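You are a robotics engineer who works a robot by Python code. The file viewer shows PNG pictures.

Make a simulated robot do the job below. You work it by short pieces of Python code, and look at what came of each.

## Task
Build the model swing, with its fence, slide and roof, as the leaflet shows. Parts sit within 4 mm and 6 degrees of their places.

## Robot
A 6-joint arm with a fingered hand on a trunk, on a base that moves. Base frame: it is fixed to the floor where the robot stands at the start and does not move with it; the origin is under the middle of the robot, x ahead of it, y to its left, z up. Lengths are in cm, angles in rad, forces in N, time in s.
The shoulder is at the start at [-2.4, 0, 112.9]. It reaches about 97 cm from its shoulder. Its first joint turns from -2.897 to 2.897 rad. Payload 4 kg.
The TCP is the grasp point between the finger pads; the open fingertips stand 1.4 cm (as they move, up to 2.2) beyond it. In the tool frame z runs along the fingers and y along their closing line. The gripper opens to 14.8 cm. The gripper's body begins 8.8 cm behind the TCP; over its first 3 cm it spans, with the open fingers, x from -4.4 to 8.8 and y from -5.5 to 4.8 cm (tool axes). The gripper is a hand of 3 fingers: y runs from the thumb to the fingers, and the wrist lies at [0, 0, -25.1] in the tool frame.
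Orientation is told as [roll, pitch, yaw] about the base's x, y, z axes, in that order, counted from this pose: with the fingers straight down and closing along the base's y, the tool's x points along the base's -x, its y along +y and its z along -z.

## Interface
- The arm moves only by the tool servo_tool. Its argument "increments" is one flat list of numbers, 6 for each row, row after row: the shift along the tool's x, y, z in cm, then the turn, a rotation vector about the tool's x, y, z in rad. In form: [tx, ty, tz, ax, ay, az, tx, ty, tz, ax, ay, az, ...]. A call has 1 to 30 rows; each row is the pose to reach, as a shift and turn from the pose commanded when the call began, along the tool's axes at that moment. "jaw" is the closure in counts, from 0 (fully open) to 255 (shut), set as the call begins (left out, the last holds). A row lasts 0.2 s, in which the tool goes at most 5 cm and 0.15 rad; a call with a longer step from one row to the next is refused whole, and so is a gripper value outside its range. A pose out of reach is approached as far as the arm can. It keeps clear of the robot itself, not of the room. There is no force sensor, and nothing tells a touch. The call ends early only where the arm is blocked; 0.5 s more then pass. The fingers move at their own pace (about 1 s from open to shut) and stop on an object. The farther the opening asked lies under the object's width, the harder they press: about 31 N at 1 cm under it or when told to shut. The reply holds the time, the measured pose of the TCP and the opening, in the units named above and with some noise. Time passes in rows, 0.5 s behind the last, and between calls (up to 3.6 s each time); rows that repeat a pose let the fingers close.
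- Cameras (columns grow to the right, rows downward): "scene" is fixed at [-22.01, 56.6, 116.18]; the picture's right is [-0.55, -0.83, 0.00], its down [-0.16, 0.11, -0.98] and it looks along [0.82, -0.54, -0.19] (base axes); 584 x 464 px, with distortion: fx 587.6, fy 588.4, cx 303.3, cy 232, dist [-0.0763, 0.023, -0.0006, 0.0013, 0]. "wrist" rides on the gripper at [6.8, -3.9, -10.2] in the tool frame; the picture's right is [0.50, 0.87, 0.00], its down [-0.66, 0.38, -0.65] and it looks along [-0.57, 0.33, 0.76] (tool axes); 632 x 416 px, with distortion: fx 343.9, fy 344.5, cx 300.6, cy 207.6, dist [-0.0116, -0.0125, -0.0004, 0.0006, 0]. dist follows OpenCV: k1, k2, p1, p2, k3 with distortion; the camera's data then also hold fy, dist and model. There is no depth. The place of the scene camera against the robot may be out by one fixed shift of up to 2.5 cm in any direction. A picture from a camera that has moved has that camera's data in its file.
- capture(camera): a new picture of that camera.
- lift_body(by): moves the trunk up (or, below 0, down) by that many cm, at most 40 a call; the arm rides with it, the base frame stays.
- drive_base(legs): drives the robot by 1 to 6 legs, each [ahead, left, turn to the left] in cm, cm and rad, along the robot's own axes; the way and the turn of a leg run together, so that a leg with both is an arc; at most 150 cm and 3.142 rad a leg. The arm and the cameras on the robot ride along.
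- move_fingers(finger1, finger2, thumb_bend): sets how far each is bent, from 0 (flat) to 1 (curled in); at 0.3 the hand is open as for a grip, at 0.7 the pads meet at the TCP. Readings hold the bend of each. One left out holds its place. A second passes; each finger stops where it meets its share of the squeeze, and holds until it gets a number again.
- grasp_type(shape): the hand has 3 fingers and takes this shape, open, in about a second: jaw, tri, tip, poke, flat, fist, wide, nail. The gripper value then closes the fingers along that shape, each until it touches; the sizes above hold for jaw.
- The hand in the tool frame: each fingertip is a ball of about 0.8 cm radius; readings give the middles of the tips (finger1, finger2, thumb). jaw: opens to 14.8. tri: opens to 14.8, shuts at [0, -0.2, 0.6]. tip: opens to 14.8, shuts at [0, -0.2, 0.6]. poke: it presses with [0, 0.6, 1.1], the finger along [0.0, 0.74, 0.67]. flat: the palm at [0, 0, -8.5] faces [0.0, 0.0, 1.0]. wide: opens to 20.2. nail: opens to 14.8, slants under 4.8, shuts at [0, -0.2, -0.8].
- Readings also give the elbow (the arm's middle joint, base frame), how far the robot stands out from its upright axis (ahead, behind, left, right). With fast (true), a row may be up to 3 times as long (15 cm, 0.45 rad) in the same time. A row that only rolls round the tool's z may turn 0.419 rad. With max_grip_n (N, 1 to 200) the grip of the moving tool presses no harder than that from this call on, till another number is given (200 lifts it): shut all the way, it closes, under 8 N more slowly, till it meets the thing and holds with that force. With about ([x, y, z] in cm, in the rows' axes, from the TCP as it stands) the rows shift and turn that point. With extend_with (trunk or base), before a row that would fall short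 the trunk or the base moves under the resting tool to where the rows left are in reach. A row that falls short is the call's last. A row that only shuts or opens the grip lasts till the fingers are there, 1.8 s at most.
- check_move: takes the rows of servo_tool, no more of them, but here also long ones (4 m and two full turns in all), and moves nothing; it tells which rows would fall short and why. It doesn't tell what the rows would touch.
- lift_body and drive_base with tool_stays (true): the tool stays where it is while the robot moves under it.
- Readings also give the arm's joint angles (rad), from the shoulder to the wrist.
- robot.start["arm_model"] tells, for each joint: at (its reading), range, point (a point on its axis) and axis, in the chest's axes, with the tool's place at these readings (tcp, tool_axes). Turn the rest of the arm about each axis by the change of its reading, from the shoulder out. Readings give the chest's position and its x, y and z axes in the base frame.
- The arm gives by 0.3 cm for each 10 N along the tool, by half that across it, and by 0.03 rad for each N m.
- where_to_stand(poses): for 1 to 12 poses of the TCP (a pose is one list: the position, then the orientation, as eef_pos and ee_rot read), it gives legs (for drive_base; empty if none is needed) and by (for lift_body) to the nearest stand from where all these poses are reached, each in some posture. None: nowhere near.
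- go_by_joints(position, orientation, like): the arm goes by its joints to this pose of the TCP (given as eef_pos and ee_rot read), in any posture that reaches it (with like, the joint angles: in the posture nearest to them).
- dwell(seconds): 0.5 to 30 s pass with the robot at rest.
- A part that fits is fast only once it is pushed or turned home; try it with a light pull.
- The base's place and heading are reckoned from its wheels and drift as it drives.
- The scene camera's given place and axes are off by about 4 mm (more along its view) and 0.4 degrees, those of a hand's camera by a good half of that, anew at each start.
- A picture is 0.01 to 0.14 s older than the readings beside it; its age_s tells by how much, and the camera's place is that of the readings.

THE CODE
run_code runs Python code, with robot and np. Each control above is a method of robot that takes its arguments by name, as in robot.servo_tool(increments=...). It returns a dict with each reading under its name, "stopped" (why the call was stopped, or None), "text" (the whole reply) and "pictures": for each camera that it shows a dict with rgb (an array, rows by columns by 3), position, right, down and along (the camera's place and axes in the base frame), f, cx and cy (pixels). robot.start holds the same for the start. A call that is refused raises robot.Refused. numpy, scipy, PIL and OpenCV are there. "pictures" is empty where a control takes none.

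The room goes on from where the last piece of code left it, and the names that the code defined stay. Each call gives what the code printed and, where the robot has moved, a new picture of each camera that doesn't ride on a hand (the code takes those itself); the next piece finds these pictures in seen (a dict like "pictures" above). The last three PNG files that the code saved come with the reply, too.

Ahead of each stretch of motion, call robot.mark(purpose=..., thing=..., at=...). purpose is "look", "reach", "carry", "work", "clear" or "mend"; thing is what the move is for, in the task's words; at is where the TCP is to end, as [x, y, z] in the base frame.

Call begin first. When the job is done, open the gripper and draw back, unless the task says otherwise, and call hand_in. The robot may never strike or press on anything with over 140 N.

Request:
begin()

```text
The code runs in /workdir/runs/start0.
t: 0.0
eef_pos: [35.11, -21.53, 112.22]
ee_rot: [0.001, 0.001, 0.001]
width: 14.78
shape: jaw
bend: [0.3, 0.3, 0.3]
fingertips: [[7.1, 4.12, 0.61], [-7.06, 4.08, 0.62], [0.06, -8.21, 0.57]]
joint angles: [0.562, 0.066, 0.0, 1.845, 0.077, 1.121, -2.162]
elbow: [7.77, -3.14, 149.08]
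trunk travel left (down, up): [-27.8, 3.9]
robot x, y, heading: [0.19, 0.21, -0.002]
stands out: [43.4, 27.6, 33.4, 30.5]
chest position: [-5.23, -0.07, 113.22]
chest axes: [[0.9916, 0.0, -0.1292], [0.0, 1.0, 0.0], [0.1292, 0.0, 0.9916]]
at 0 s; pictures: scene
```

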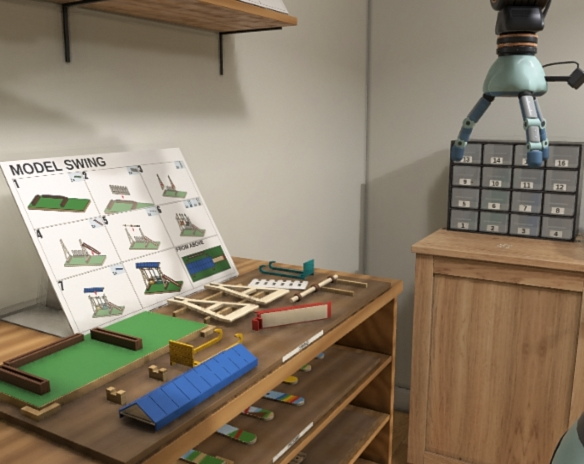

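```python
import numpy as np, cv2
from PIL import Image
print(robot.start.keys())
for k,v in robot.start.items():
    if k not in ('pictures','text'): print(k, v)
p=robot.capture(camera='scene')
print(p.keys())
s=p['pictures']['scene']
print({k:v for k,v in s.items() if k!='rgb'})
Image.fromarray(s['rgb']).resize((584*3,464*3),Image.LANCZOS).save('s0.png')
p=robot.capture(camera='wrist')
w=p['pictures']['wrist']
print({k:v for k,v in w.items() if k!='rgb'})
Image.fromarray(w['rgb']).resize((632*2,416*2),Image.LANCZOS).save('w0.png')
```

```text
dict_keys(['stopped', 'text', 't', 'eef_pos', 'ee_rot', 'width', 'shape', 'bend', 'fingertips', 'joint angles', 'elbow', 'trunk travel left (down, up)', 'robot x, y, heading', 'stands out', 'chest position', 'chest axes', 'pictures', 'arm_model'])
stopped None
t 0.0
eef_pos [35.11, -21.53, 112.22]
ee_rot [0.001, 0.001, 0.001]
width 14.78
shape jaw
bend [0.3, 0.3, 0.3]
fingertips [[7.1, 4.12, 0.61], [-7.06, 4.08, 0.62], [0.06, -8.21, 0.57]]
joint angles [0.562, 0.066, 0.0, 1.845, 0.077, 1.121, -2.162]
elbow [7.77, -3.14, 149.08]
trunk travel left (down, up) [-27.8, 3.9]
robot x, y, heading [0.19, 0.21, -0.002]
stands out [43.4, 27.6, 33.4, 30.5]
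chest position [-5.23, -0.07, 113.22]
chest axes [[0.9916, 0.0, -0.1292], [0.0, 1.0, 0.0], [0.1292, 0.0, 0.9916]]
arm_model {'at': [0.56252, 0.06685, 0.0, 1.84534, 0.07697, 1.1205, -2.16299], 'range': [[-2.86234, 2.86234], [-1.46608, 2.05949], [0.0, 0.0], [0.03491, 2.56563], [-2.86234, 2.86234], [-2.00713, 2.00713], [-3.00197, 3.00197]], 'point': [[3.0, 0.0, -16.75], [3.0, 0.0, 0.0], [3.64, -0.4, 11.21], [8.33, -3.36, 37.1], [18.22, -9.6, 36.98], [36.95, -21.41, 29.11], [37.86, -21.41, 22.17]], 'axis': [[0.0, 0.0, -1.0], [0.5334, 0.8459, 0.0], [0.0, 0.0, 0.0], [0.5334, 0.8459, 0.0], [0.7971, -0.5026, -0.3348], [0.5535, 0.8297, 0.0724], [0.1296, 0.0, -0.9916]], 'slides': [False, False, False, False, False, False, False], 'tcp': [40.2, -21.41, 4.26], 'tool_axes': [[-0.9916, 0.0, -0.1296], [0.0, 1.0, 0.0], [0.1296, 0.0, -0.9916]]}
dict_keys(['stopped', 'text', 'taken', 'pictures'])
{'position': array([-22.01,  56.6 , 116.18]), 'right': array([-0.5537, -0.8327,  0.    ]), 'down': array([-0.1599,  0.1063, -0.9814]), 'along': array([ 0.8172, -0.5434, -0.192 ]), 'f': 587.6, 'cx': 303.3, 'cy': 232.0, 'fy': 588.4, 'dist': array([-0.0763,  0.023 , -0.0006,  0.0013,  0.    ]), 'model': 'radial', 'age_s': 0.093}
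{'position': array([ 28.38, -25.29, 122.36]), 'right': array([-4.993e-01,  8.664e-01,  2.000e-04]), 'down': array([0.6563, 0.378 , 0.653 ]), 'along': array([ 0.5657,  0.3262, -0.7574]), 'f': 343.9, 'cx': 300.6, 'cy': 207.6, 'fy': 344.5, 'dist': array([-0.0116, -0.0125, -0.0004,  0.0006,  0.    ]), 'model': 'radial', 'age_s': 0.031}
at 0 s; pictures: s0.png, w0.png
```

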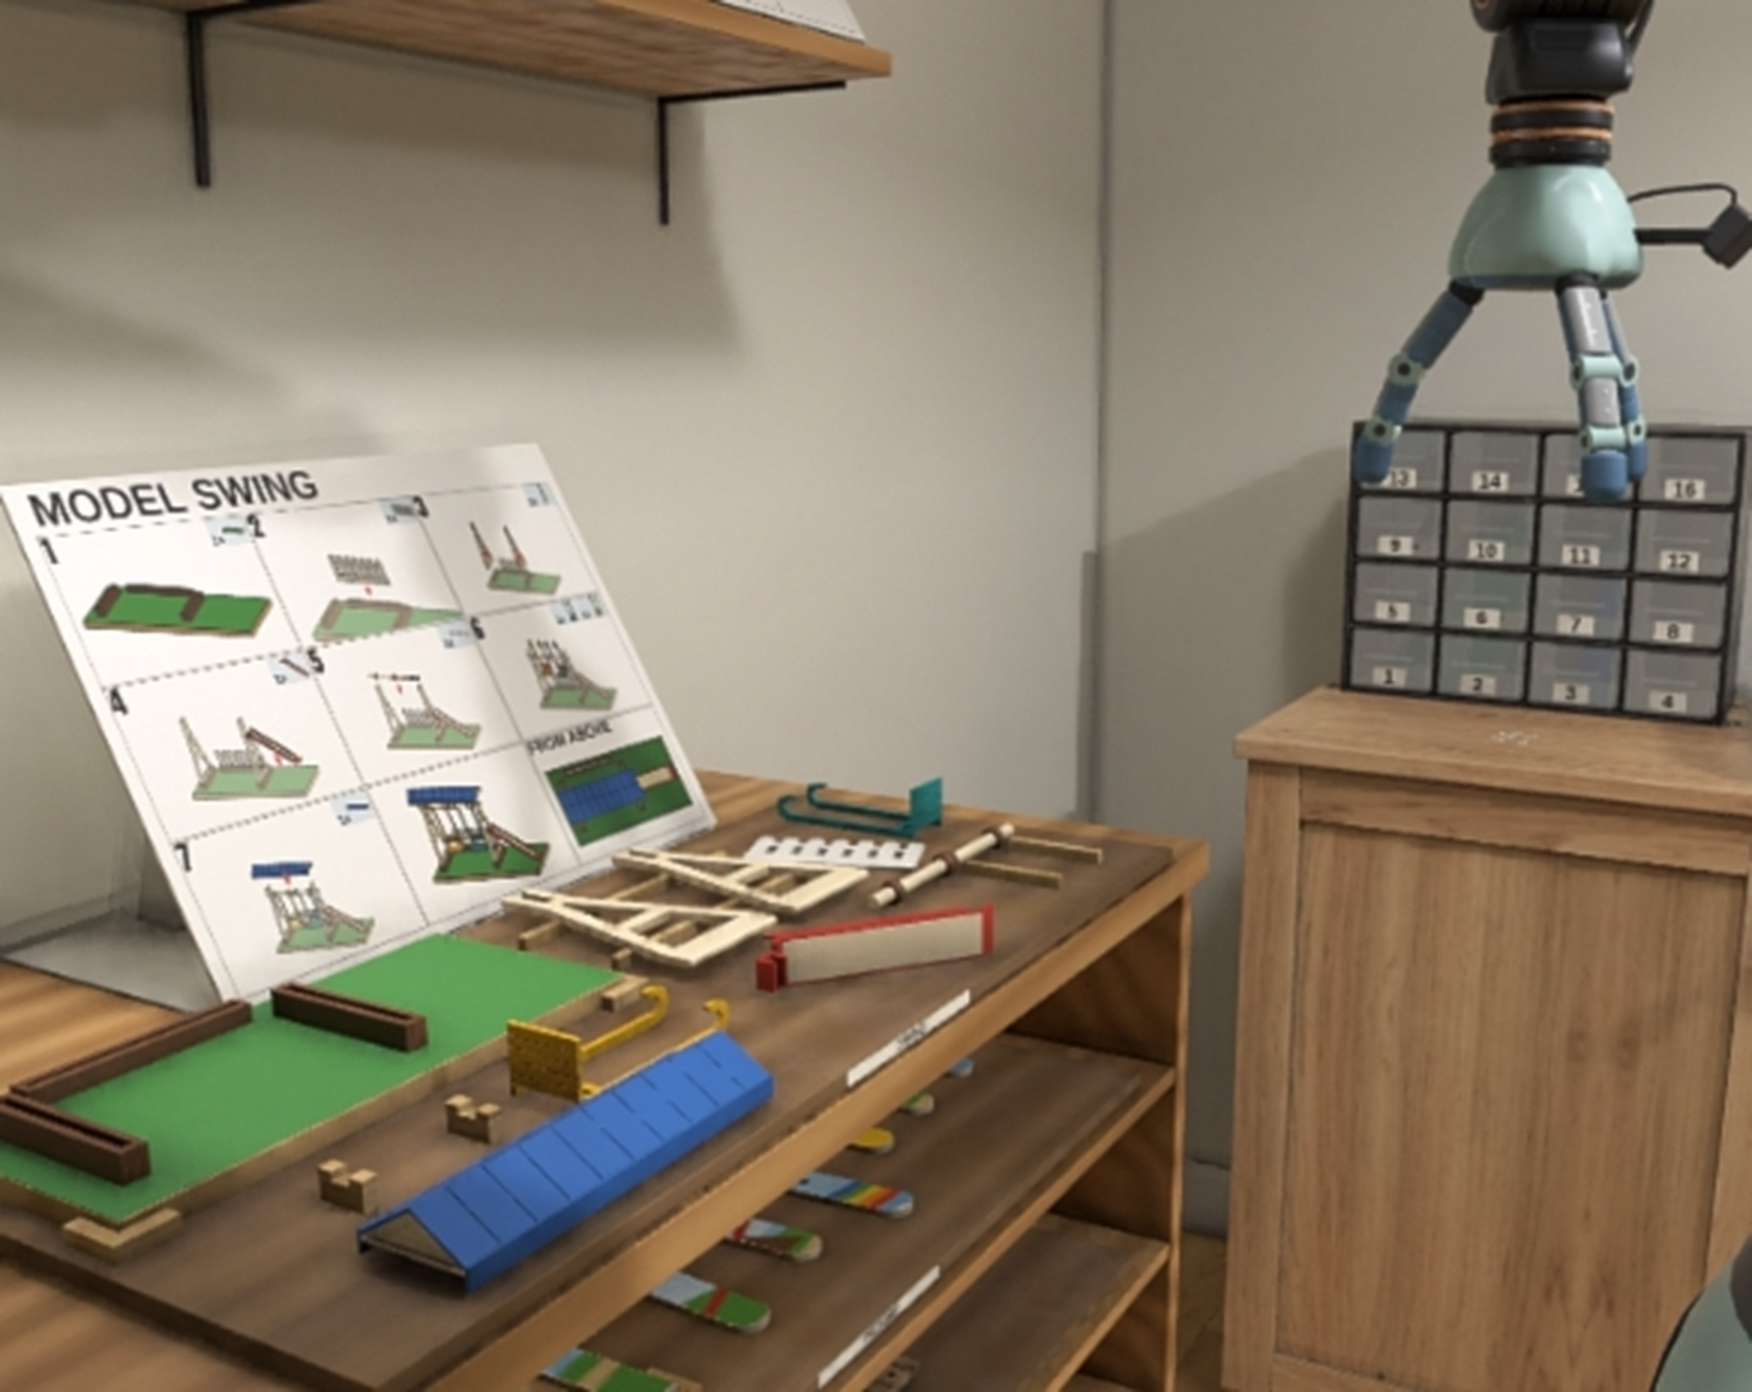

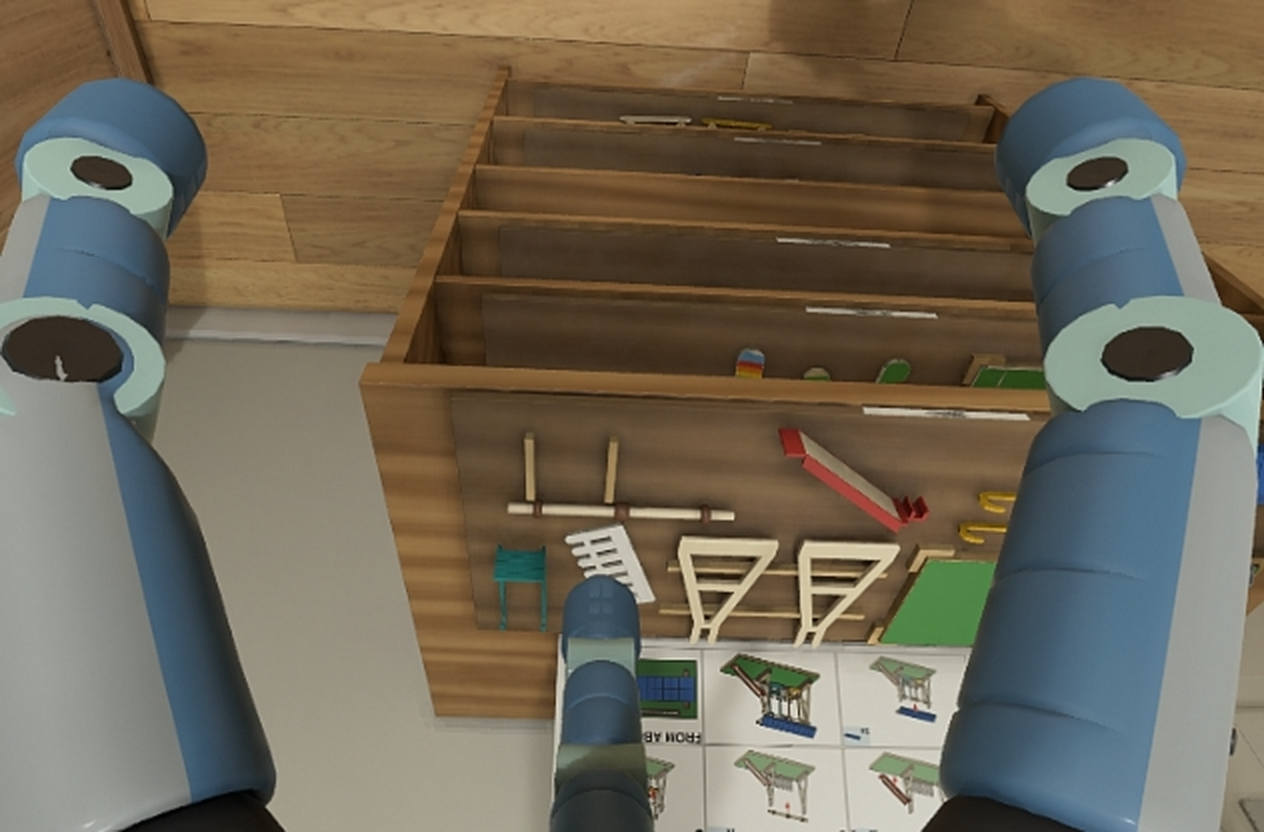

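```python
from scipy.spatial.transform import Rotation as Rot
import time, pickle
def Kof(c): return np.array([[c['f'],0,c['cx']],[0,c['fy'],c['cy']],[0,0,1.]])
def Rof(c):
    R=np.array([c['right'],c['down'],c['along']]).T
    u,_,vt=np.linalg.svd(R); return u@vt
def ray(c,uv):
    p=cv2.undistortPoints(np.array([[uv]],float),Kof(c),np.array(c['dist']))[0,0]
    d=Rof(c)@np.array([p[0],p[1],1.]); return d/np.linalg.norm(d)
def onz(c,uv,z):
    d=ray(c,uv); o=np.array(c['position']); return o+d*(z-o[2])/d[2]
def onplane(c,uv,p0,n):
    d=ray(c,uv); o=np.array(c['position']); return o+d*np.dot(np.array(p0)-o,n)/np.dot(d,n)
def proj(c,P):
    P=np.atleast_2d(np.array(P,float)); X=(P-np.array(c['position']))@Rof(c)
    uv,_=cv2.projectPoints(X,np.zeros(3),np.zeros(3),Kof(c),np.array(c['dist'])); return uv[:,0,:]
def tri(*obs):
    A=np.zeros((3,3));b=np.zeros(3)
    for c,uv in obs:
        d=ray(c,uv);M=np.eye(3)-np.outer(d,d);A+=M;b+=M@np.array(c['position'])
    P=np.linalg.solve(A,b)
    err=[np.linalg.norm(proj(c,P)[0]-np.array(uv)) for c,uv in obs]
    return P,np.round(err,1)
np.set_printoptions(precision=2,suppress=True,linewidth=150)
S0=s;W0=w
def sp(x,y,k): return ((x+0.5)/k-0.5,(y+0.5)/k-0.5)
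print('bench corner',tri((S0,sp(1207,843,3)),(W0,sp(362,366,2))))
print('beam end',tri((S0,sp(1010,830,3)),(W0,sp(510,509,2))))
print('beam end',tri((S0,sp(875,900,3)),(W0,sp(733,516,2))))
print('label',tri((S0,sp(968,995,3)),(W0,sp(864,410,2))))
print('label',tri((S0,sp(848,1080,3)),(W0,sp(1028,416,2))))
print('base corner',tri((S0,sp(440,935,3)),(W0,sp(880,643,2))))
def crop(c,x0,y0,x1,y1,k,name,rot=False):
    im=Image.fromarray(c['rgb']).crop((x0,y0,x1,y1)).resize((int((x1-x0)*k),int((y1-y0)*k)),Image.BICUBIC)
    if rot: im=im.rotate(180)
    im.save(name)
crop(S0,0,140,250,345,6,'a.png')
crop(W0,220,180,520,416,5,'b.png',True)
```

```text
bench corner (array([ 63.27, -25.14,  82.79]), array([3.5, 4.9]))
beam end (array([ 67.98, -10.95,  85.42]), array([0.9, 1.1]))
beam end (array([59.61,  4.9 , 85.6 ]), array([0.9, 1. ]))
label (array([46.83,  7.36, 84.27]), array([0.1, 0.1]))
label (array([41.1 , 18.1 , 84.35]), array([0.7, 0.7]))
base corner (array([66.88, 28.1 , 85.97]), array([2.5, 2.2]))
at 0 s; pictures: a.png, b.png
```

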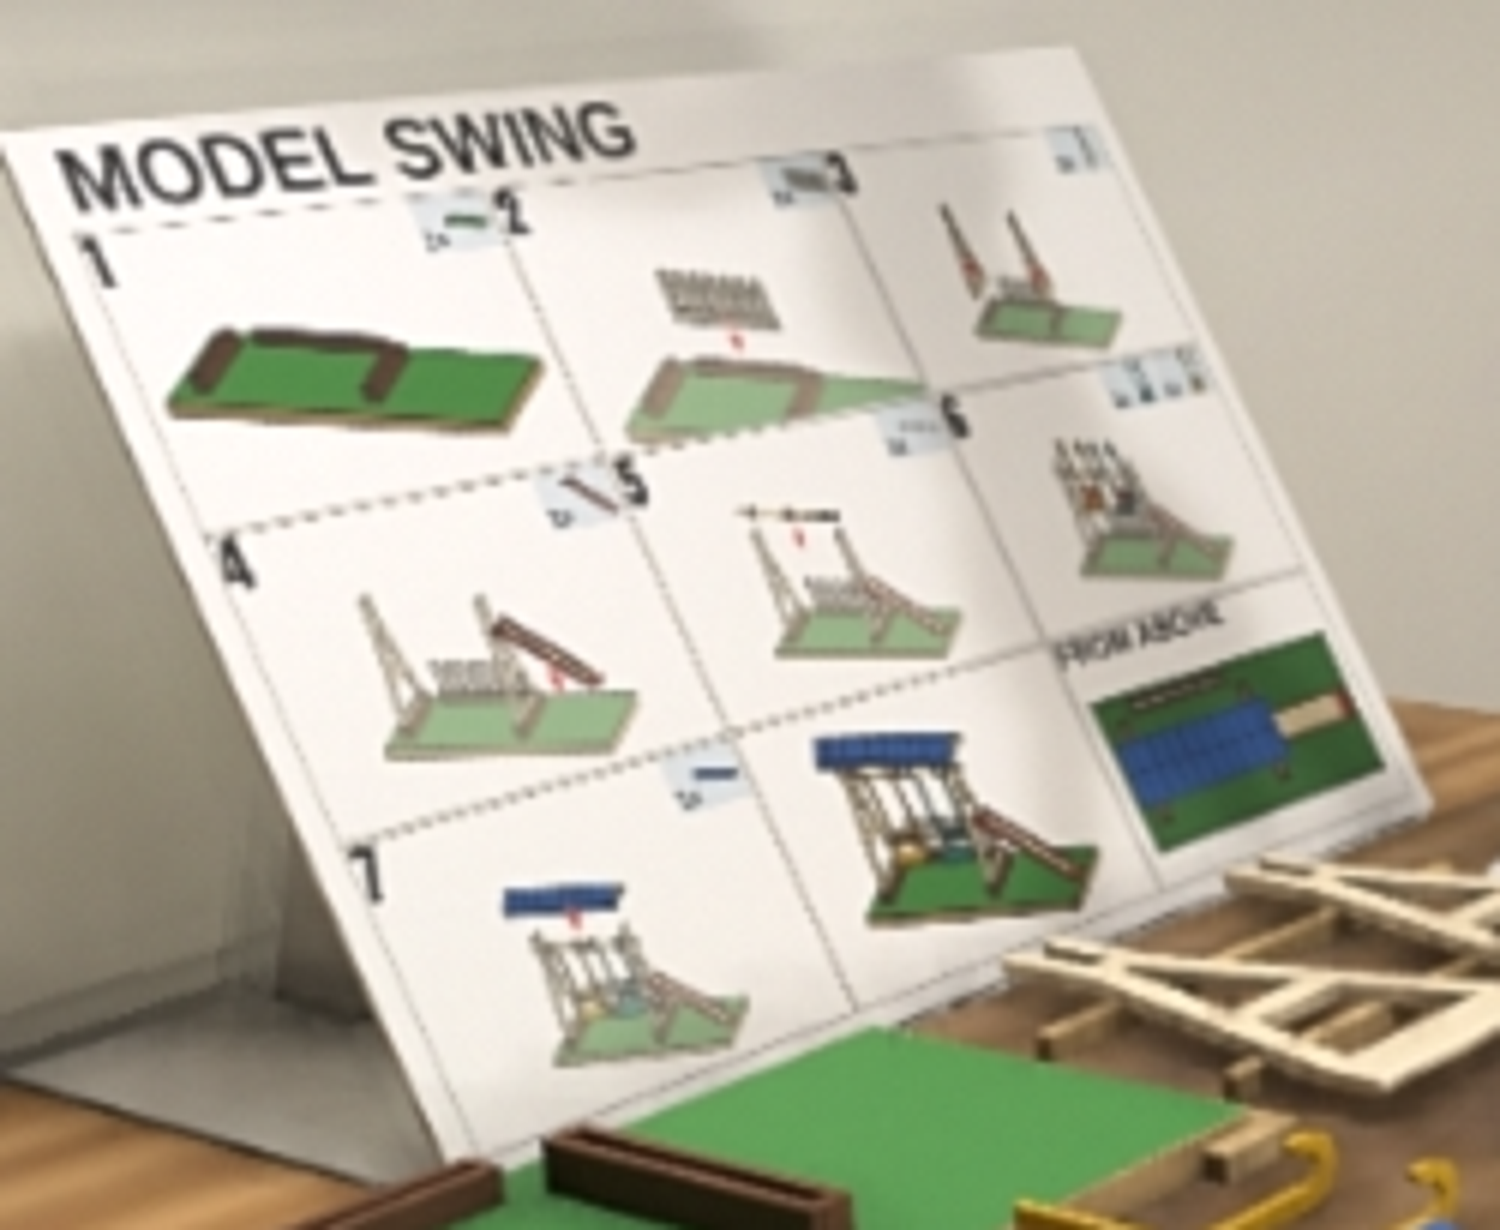

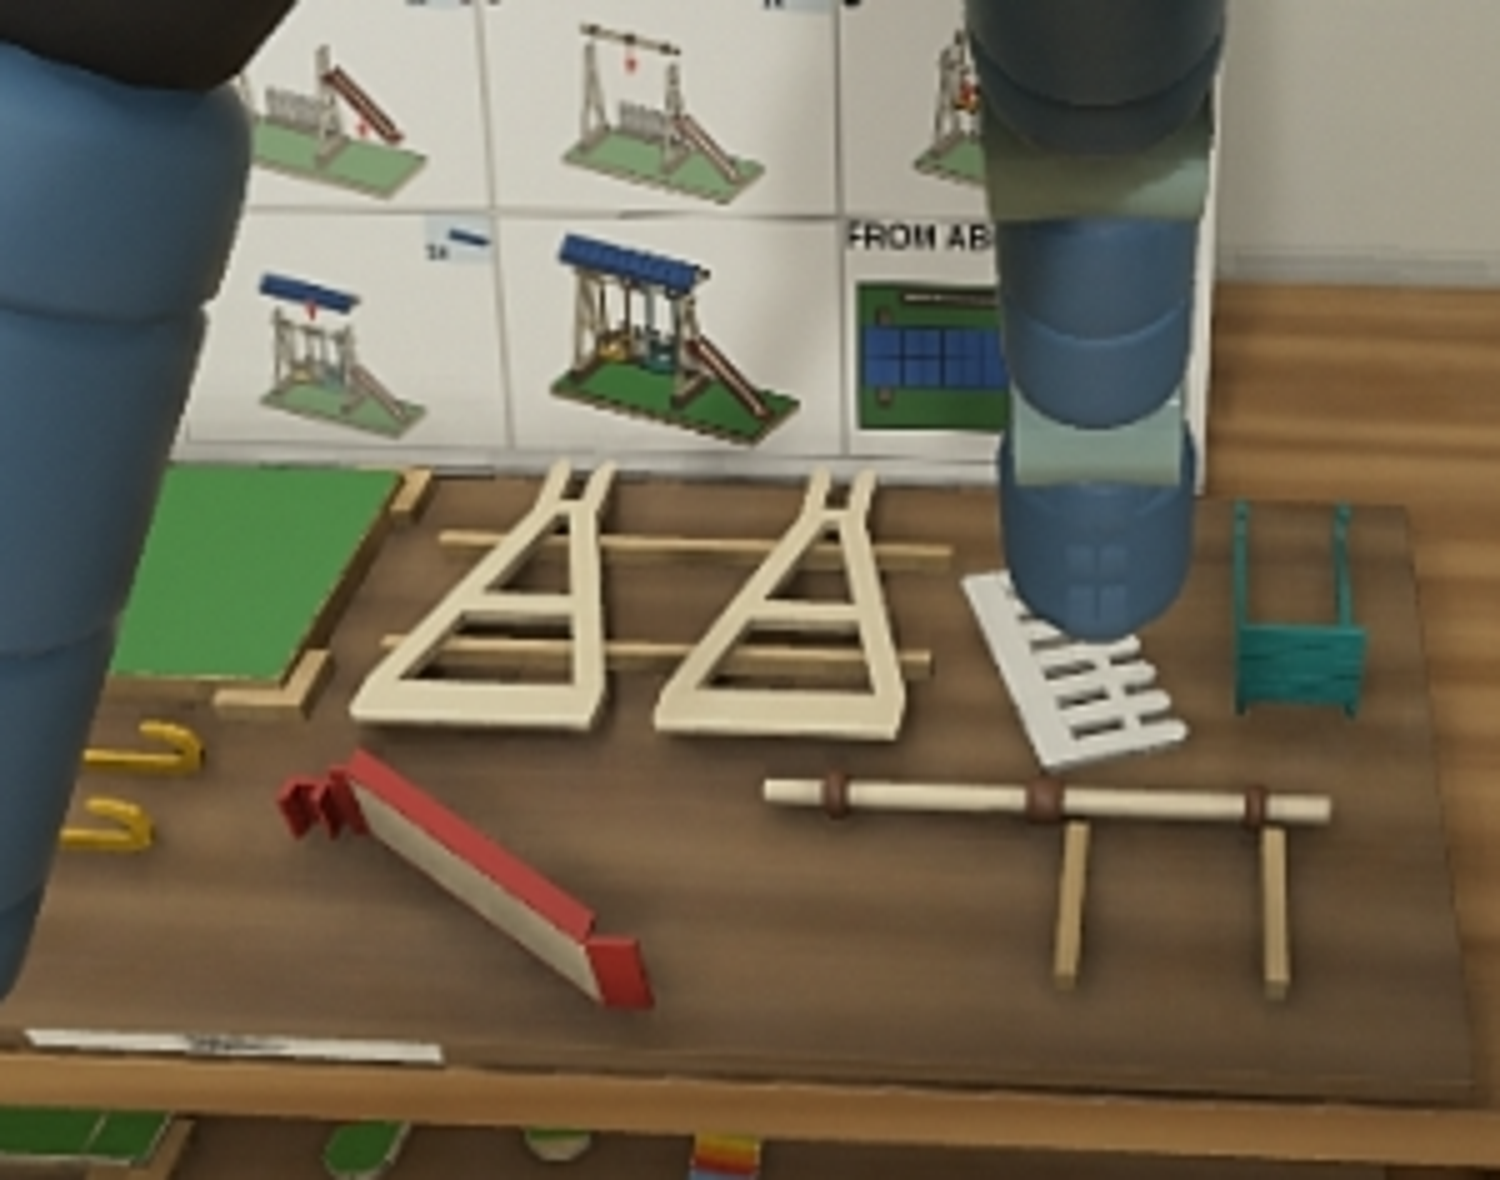

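```python
def grab(cam,n=4):
    ps=[robot.capture(camera=cam)['pictures'][cam] for i in range(n)]
    c=dict(ps[-1]); c['rgb']=np.clip(np.mean([p['rgb'].astype(float) for p in ps],0)+.5,0,255).astype(np.uint8)
    for k in ('position','right','down','along'): c[k]=np.mean([p[k] for p in ps],0)
    c['sd']=np.std([p['position'] for p in ps],0)
    return c
S0=grab('scene',8); W0=grab('wrist',8)
print(W0['sd'],W0['position'])
TH=np.radians(28.0)
def B2W(p):
    p=np.array(p,float); R=Rot.from_euler('z',TH).as_matrix(); return p@R.T
def W2B(p):
    p=np.array(p,float); R=Rot.from_euler('z',TH).as_matrix(); return p@R
def ortho(c,u0,u1,v0,v1,z,k,name=None,grid=5):
    # picture: up = +u (away), left = +v
    us=np.arange(u1,u0,-1/k); vs=np.arange(v1,v0,-1/k)
    U,V=np.meshgrid(us,vs,indexing='ij')
    P=B2W(np.stack([U,V,np.full_like(U,z)],-1).reshape(-1,3))
    uv=proj(c,P).reshape(U.shape+(2,)).astype(np.float32)
    im=cv2.remap(c['rgb'],uv[...,0],uv[...,1],cv2.INTER_CUBIC)
    im=np.ascontiguousarray(im)
    if grid:
        ov=im.copy()
        for u in np.arange(np.ceil(u0/grid)*grid,u1,grid):
            y=int(round((u1-u)*k)); cv2.line(ov,(0,y),(im.shape[1],y),(0,255,255),1); cv2.putText(im,'%g'%u,(2,y-2),0,0.5,(255,255,0),1); cv2.putText(ov,'%g'%u,(2,y-2),0,0.5,(255,255,0),1)
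        for v in np.arange(np.ceil(v0/grid)*grid,v1,grid):
            x=int(round((v1-v)*k)); cv2.line(ov,(x,0),(x,im.shape[0]),(0,255,255),1); cv2.putText(im,'%g'%v,(x+2,14),0,0.5,(255,255,0),1); cv2.putText(ov,'%g'%v,(x+2,14),0,0.5,(255,255,0),1)
        im=cv2.addWeighted(im,0.7,ov,0.3,0)
    if name: Image.fromarray(im).save(name)
    return im
ortho(S0,38,85,-58,50,84.6,15,'a.png');ortho(W0,38,85,-58,50,84.6,15,'b.png')
crop(S0,0,250,410,464,4,'c.png')
```

```text
[0. 0. 0.] [ 28.38 -25.29 122.36]
at 0 s; pictures: a.png, b.png, c.png
```

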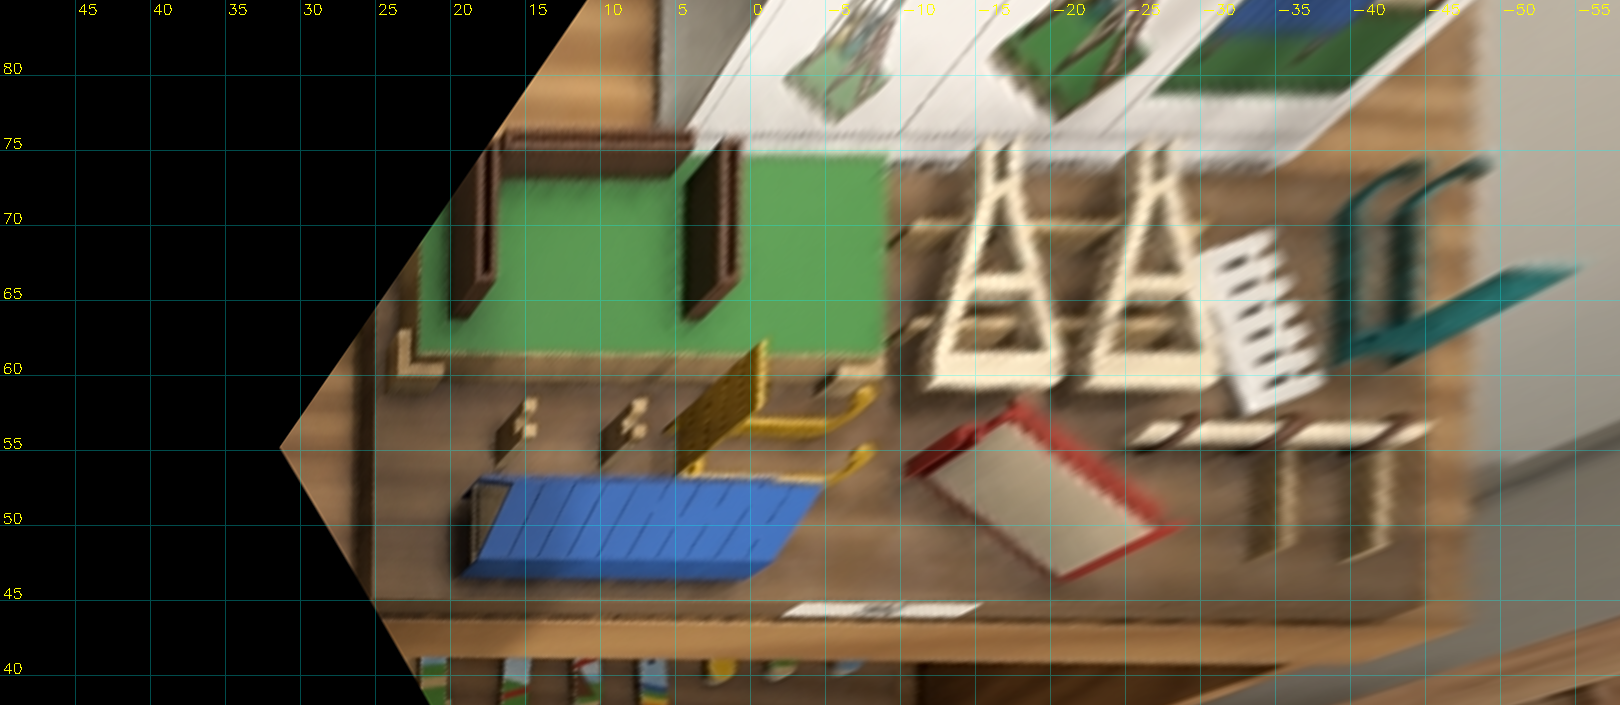

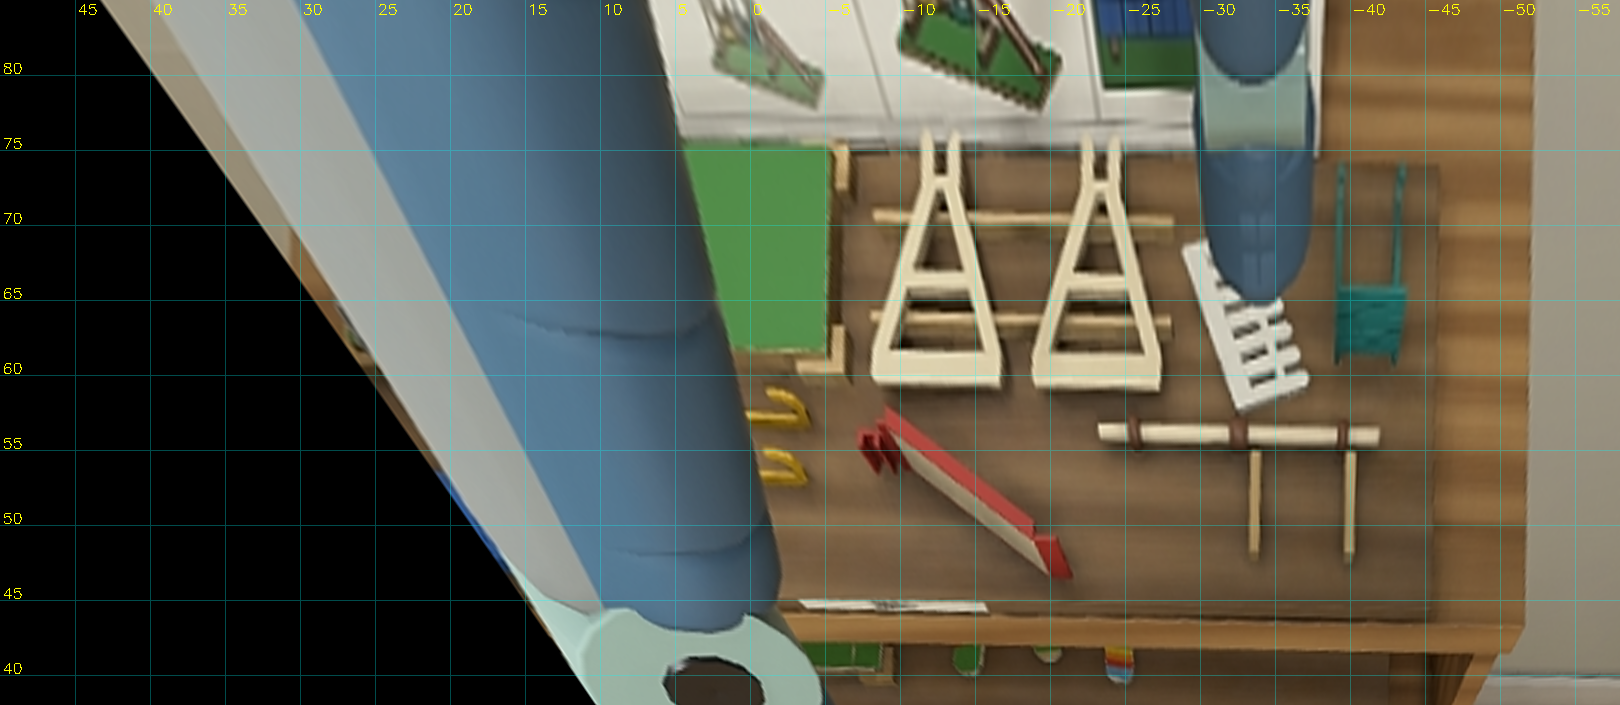

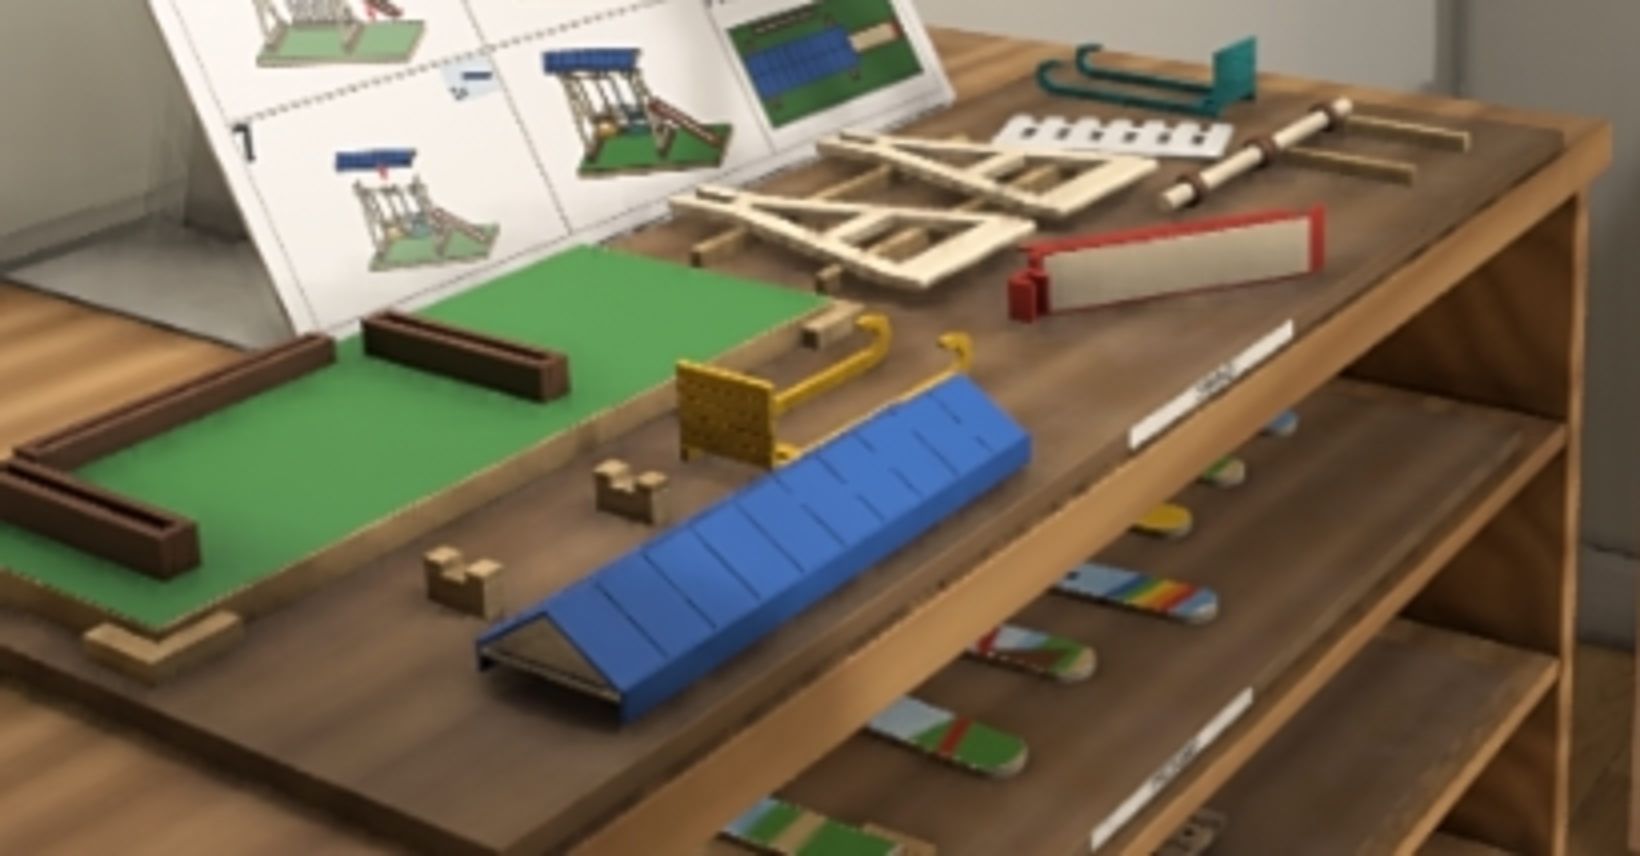

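```python
print('cab foot',W2B(onz(W0,(75,42),0)), W2B(onz(W0,(55,0),0)))
print('bench foot',W2B(onz(W0,(253,35),0)),W2B(onz(W0,(492,49),0)))
print('wall',W2B(onz(W0,(100,152),0)),W2B(onz(W0,(190,157),0)))
print('bench back',W2B(onz(W0,(218,358),84)))
for vv in (-70,-75,-80):
    print('cab top corner',W2B(onplane(S0,(412,247),B2W([0,vv,0]),B2W([0,1,0]))),W2B(onplane(S0,(583,267),B2W([0,vv,0]),B2W([0,1,0]))))
for uu in (90,95):
    print('bracket',W2B(onplane(S0,(221,33),B2W([uu,0,0]),B2W([1,0,0]))),W2B(onplane(S0,(65,5),B2W([uu,0,0]),B2W([1,0,0]))))
AM=robot.start['arm_model']
def fk_chest(q):
    T=np.eye(4); pts=[]
    for i in range(7):
        a=np.array(AM['axis'][i]); p=np.array(AM['point'][i])
        pts.append((T@np.r_[p,1])[:3])
        if np.linalg.norm(a)<.5: continue
        R=Rot.from_rotvec(a/np.linalg.norm(a)*(q[i]-AM['at'][i])).as_matrix()
        M=np.eye(4);M[:3,:3]=R;M[:3,3]=p-R@p; T=T@M
    E=np.eye(4);E[:3,:3]=np.array(AM['tool_axes']).T;E[:3,3]=AM['tcp']
    return T@E,np.array(pts)
R0=np.diag([-1.,1,-1])
def rpy2R(r): return Rot.from_euler('xyz',r).as_matrix()@R0
def R2rpy(R): return Rot.from_matrix(R@R0.T).as_euler('xyz')
C=np.eye(4);C[:3,:3]=np.array(robot.start['chest axes']).T;C[:3,3]=robot.start['chest position']
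T,pts=fk_chest(robot.start['joint angles']);print(C@T); print((C[:3,:3]@pts.T).T+C[:3,3])
def pose(pB,zB,xB):
    z=B2W(np.array(zB,float));z/=np.linalg.norm(z);x=B2W(np.array(xB,float));x=x-z*(x@z);x/=np.linalg.norm(x)
    T=np.eye(4);T[:3,:3]=np.array([x,np.cross(z,x),z]).T;T[:3,3]=B2W(pB);return T
def p6(T): return list(map(float,np.r_[T[:3,3],R2rpy(T[:3,:3])]))
keys=[pose([63,-33,85],[-.24,.66,-.71],[.94,.34,0]),pose([72,12,88],[1,0,-1],[0,1,0]),pose([69.5,-23,86],[0,0,-1],[1,0,0]),pose([67,19,95],[0,1,0],[0,0,1]),pose([67,4,95],[0,1,0],[0,0,1]),
      pose([67,-2,89],[1,0,-.3],[0,1,0]),pose([67,12,106],[0,0,-1],[0,1,0]),pose([61,-41,87],[0,0,-1],[0,1,0])]
print(robot.where_to_stand(poses=[p6(k) for k in keys])['text'])
```

```text
cab foot [  48.04 -110.21    0.  ] [  35.53 -111.98    0.  ]
bench foot [ 44.37 -50.25   0.  ] [45.74 30.27  0.  ]
wall [  91.09 -116.26    0.  ] [ 92.35 -79.16   0.  ]
bench back [ 94.04 -52.56  84.  ]
cab top corner [ 48.55 -70.    86.31] [ 11.44 -70.    85.92]
cab top corner [ 50.14 -75.    85.17] [ 11.6  -75.    84.76]
cab top corner [ 51.73 -80.    84.02] [ 11.77 -80.    83.6 ]
bracket [ 90.   -53.39 135.24] [ 90.    -9.62 134.83]
bracket [ 95.   -60.25 136.39] [ 95.   -13.84 135.96]
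[[ -1.     0.     0.    35.2 ]
 [  0.     1.    -0.   -21.46]
 [ -0.    -0.    -1.   112.3 ]
 [  0.     0.     0.     1.  ]]
[[ -4.42  -0.07  96.22]
 [ -2.26  -0.07 112.83]
 [ -0.18  -0.46 123.87]
 [  7.8   -3.41 148.94]
 [ 17.6   -9.65 147.56]
 [ 35.17 -21.45 137.36]
 [ 35.18 -21.45 130.36]]
code4:32: UserWarning: Gimbal lock detected. Setting third angle to zero since it is not possible to uniquely determine all angles.
  print(robot.where_to_stand(poses=[p6(k) for k in keys])['text'])
legs: [[22.5, -7.5, 0.0]]
by: 0.0
at 0 s; pictures: scene
```

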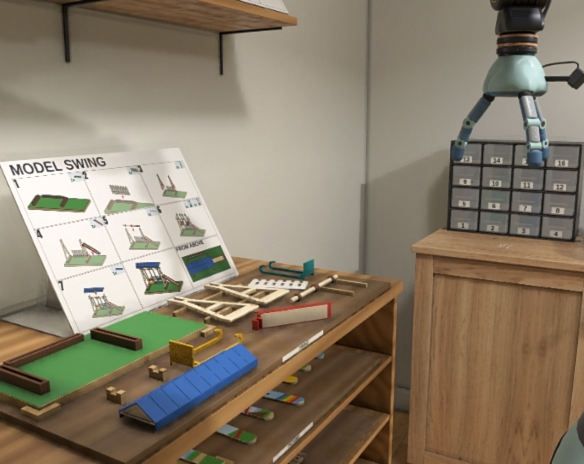

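```python
import warnings; warnings.filterwarnings('ignore')
from scipy.optimize import least_squares
LO=np.array([r[0] for r in AM['range']]);HI=np.array([r[1] for r in AM['range']])
IDX=[0,1,3,4,5,6]
def ik(T,Cw,q0):
    Tc=np.linalg.inv(Cw)@T
    def f(x):
        q=np.zeros(7);q[IDX]=x;E,_=fk_chest(q)
        return np.r_[E[:3,3]-Tc[:3,3],20*Rot.from_matrix(E[:3,:3]@Tc[:3,:3].T).as_rotvec()]
    x0=np.clip(np.array(q0,float)[IDX],LO[IDX]+1e-3,HI[IDX]-1e-3)
    r=least_squares(f,x0,bounds=(LO[IDX],HI[IDX]),max_nfev=60)
    q=np.zeros(7);q[IDX]=r.x;return q,np.linalg.norm(r.fun)
def ik_all(T,Cw):
    out=[]
    for a in (-2,0,2):
      for b in (-1,1):
        for c in (-2,0,2):
            q,e=ik(T,Cw,[0,.6,0,1.2,a,b,c])
            if e<.05 and not any(np.abs(q-o).max()<.05 for o in out): out.append(q)
    return out
def standC(u,v,h):
    M=np.eye(4);M[:3,:3]=Rot.from_euler('z',h).as_matrix();M[:3,3]=B2W([u,v,0]);return M@C
Cw=standC(10,-16,TH)
for k in keys:
    print(W2B(k[:3,3]),[np.round(q,2).tolist() for q in ik_all(k,Cw) if q[3]>0.03])
for zz in (135,137): print('shelf corner',W2B(onz(S0,(296,25),zz)),W2B(onz(S0,(220,0),zz)))
```

```text
[ 63. -33.  85.] [[0.49, 1.28, 0.0, 0.66, -2.6, -1.71, -2.53], [0.49, 1.28, 0.0, 0.66, 0.54, 1.71, 0.61]]
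[72. 12. 88.] [[-0.54, 0.81, 0.0, 1.64, -1.88, 0.44, 2.26], [-0.54, 0.81, 0.0, 1.64, 1.26, -0.44, -0.88]]
[ 69.5 -23.   86. ] [[0.11, 0.85, 0.0, 1.29, 0.02, 0.87, 1.45]]
[67. 19. 95.] [[-0.16, 1.13, 0.0, 1.26, -1.45, -1.46, 2.19], [-0.16, 1.13, 0.0, 1.26, 1.69, 1.46, -0.95]]
[67.  4. 95.] [[0.08, 1.11, 0.0, 1.29, -1.63, -1.63, 2.17], [0.08, 1.11, 0.0, 1.29, 1.51, 1.63, -0.97]]
[67. -2. 89.] [[-0.36, 0.86, 0.0, 2.14, 0.38, -1.27, -0.06]]
[ 67.  12. 106.] [[-0.46, 0.75, 0.0, 0.91, -0.06, 1.37, 0.47]]
[ 61. -41.  87.] [[0.44, 0.77, 0.0, 1.46, 0.08, 0.8, -0.49]]
shelf corner [ 68.56 -50.18 135.  ] [ 66.4 -20.9 135. ]
shelf corner [ 75.09 -61.92 137.  ] [ 72.7  -29.53 137.  ]
at 0 s; pictures: none, as the robot has not moved
```

```python
goal=B2W([10,-16,0])[:2]-np.array([0.19,0.21]); th=TH
V=np.array([[np.sin(th)/th,-(1-np.cos(th))/th],[(1-np.cos(th))/th,np.sin(th)/th]])
leg=np.linalg.solve(V,goal)
robot.mark(purpose='reach',thing='fence',at=list(map(float,B2W([45,-37.5,112.2]))))
r=robot.drive_base(legs=[[float(leg[0]),float(leg[1]),float(th)]])
print(r['text'])
W1=grab('wrist',6); S1=grab('scene',6)
crop(W1,0,0,632,416,2.5,'a.png',True)
ortho(W1,38,85,-58,40,84.6,16,'b.png')
```

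```text
t: 2.2
eef_pos: [57.61, -12.49, 112.28]
ee_rot: [-0.001, 0.001, 0.485]
width: 14.78
shape: jaw
bend: [0.3, 0.3, 0.3]
fingertips: [[7.1, 4.12, 0.61], [-7.06, 4.08, 0.62], [0.06, -8.21, 0.57]]
joint angles: [0.562, 0.066, 0.0, 1.845, 0.077, 1.121, -2.162]
elbow: [24.64, -9.11, 148.91]
trunk travel left (down, up): [-27.8, 3.9]
robot x, y, heading: [16.18, -9.65, 0.479]
stands out: [43.4, 27.6, 33.4, 30.5]
chest position: [11.86, -12.2, 113.21]
chest axes: [[0.8781, 0.4606, -0.1295], [-0.4645, 0.8856, 0.0004], [0.1149, 0.0598, 0.9916]]
at 2 s; pictures: scene, a.png, b.png
```

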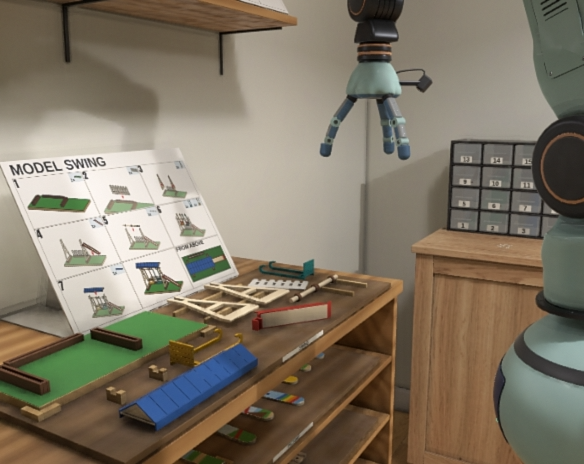

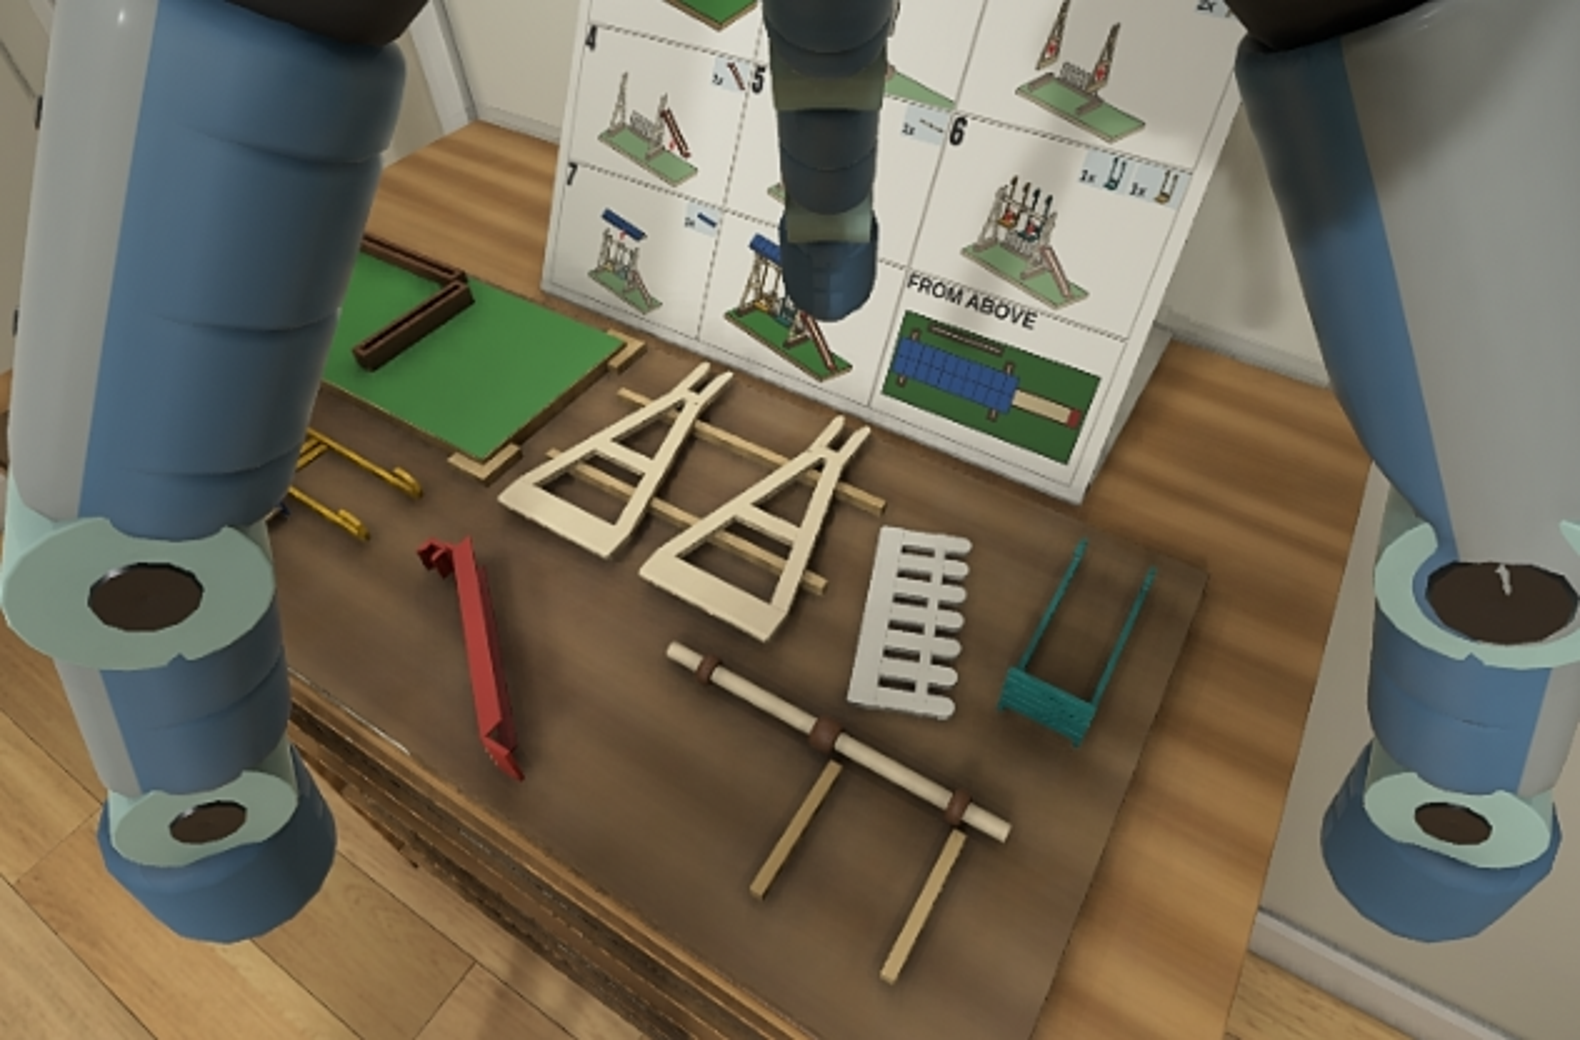

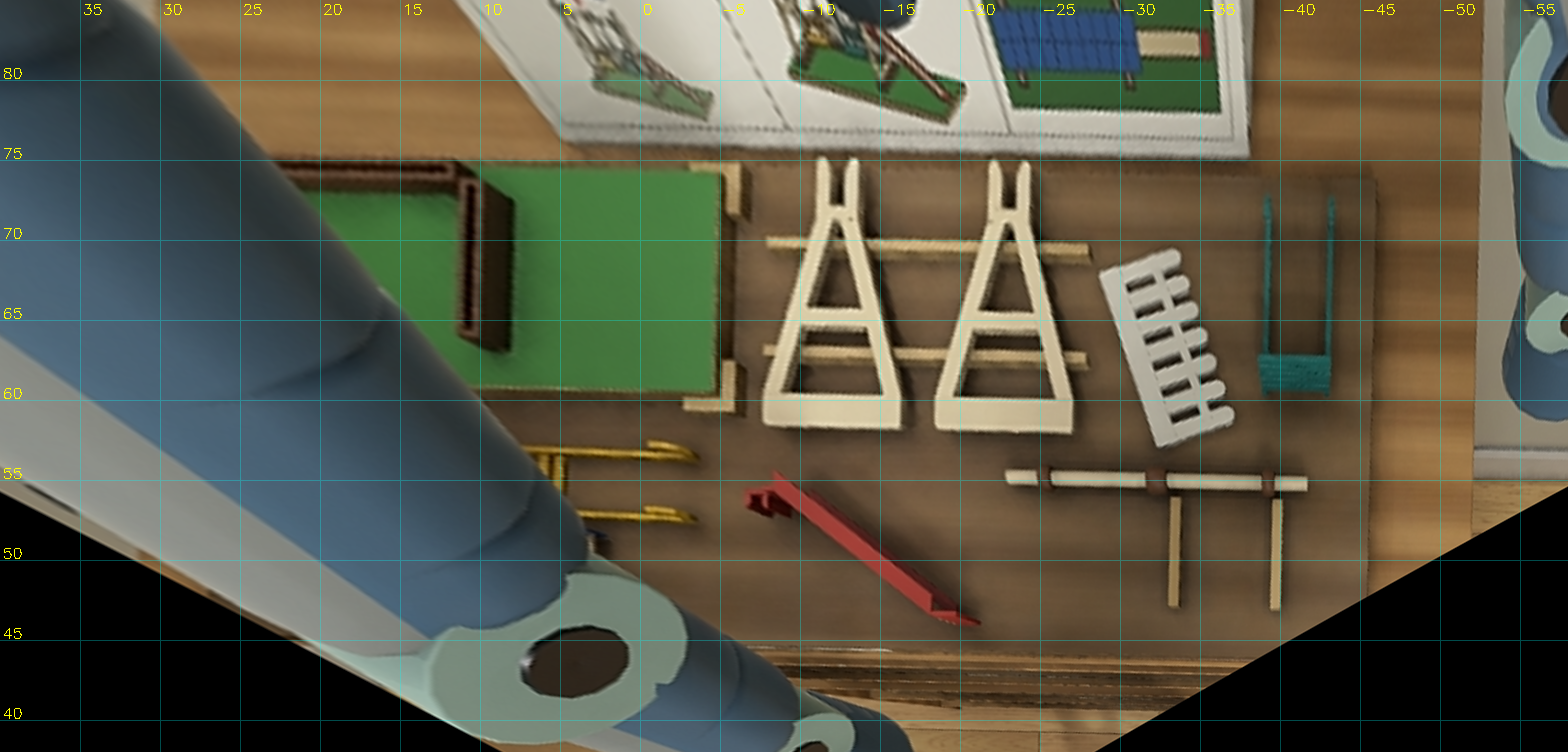

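```python
def cropr(c,x0,y0,x1,y1,k,name):
    # coordinates in the 180-rotated picture
    im=Image.fromarray(c['rgb'][::-1,::-1]).crop((x0,y0,x1,y1)).resize((int((x1-x0)*k),int((y1-y0)*k)),Image.BICUBIC); im.save(name)
cropr(W1,320,195,480,315,9,'a.png')
cropr(W1,150,200,250,320,9,'b.png')
crop(S1,235,250,350,335,12,'c.png')
```

```text
at 2 s; pictures: a.png, b.png, c.png
```

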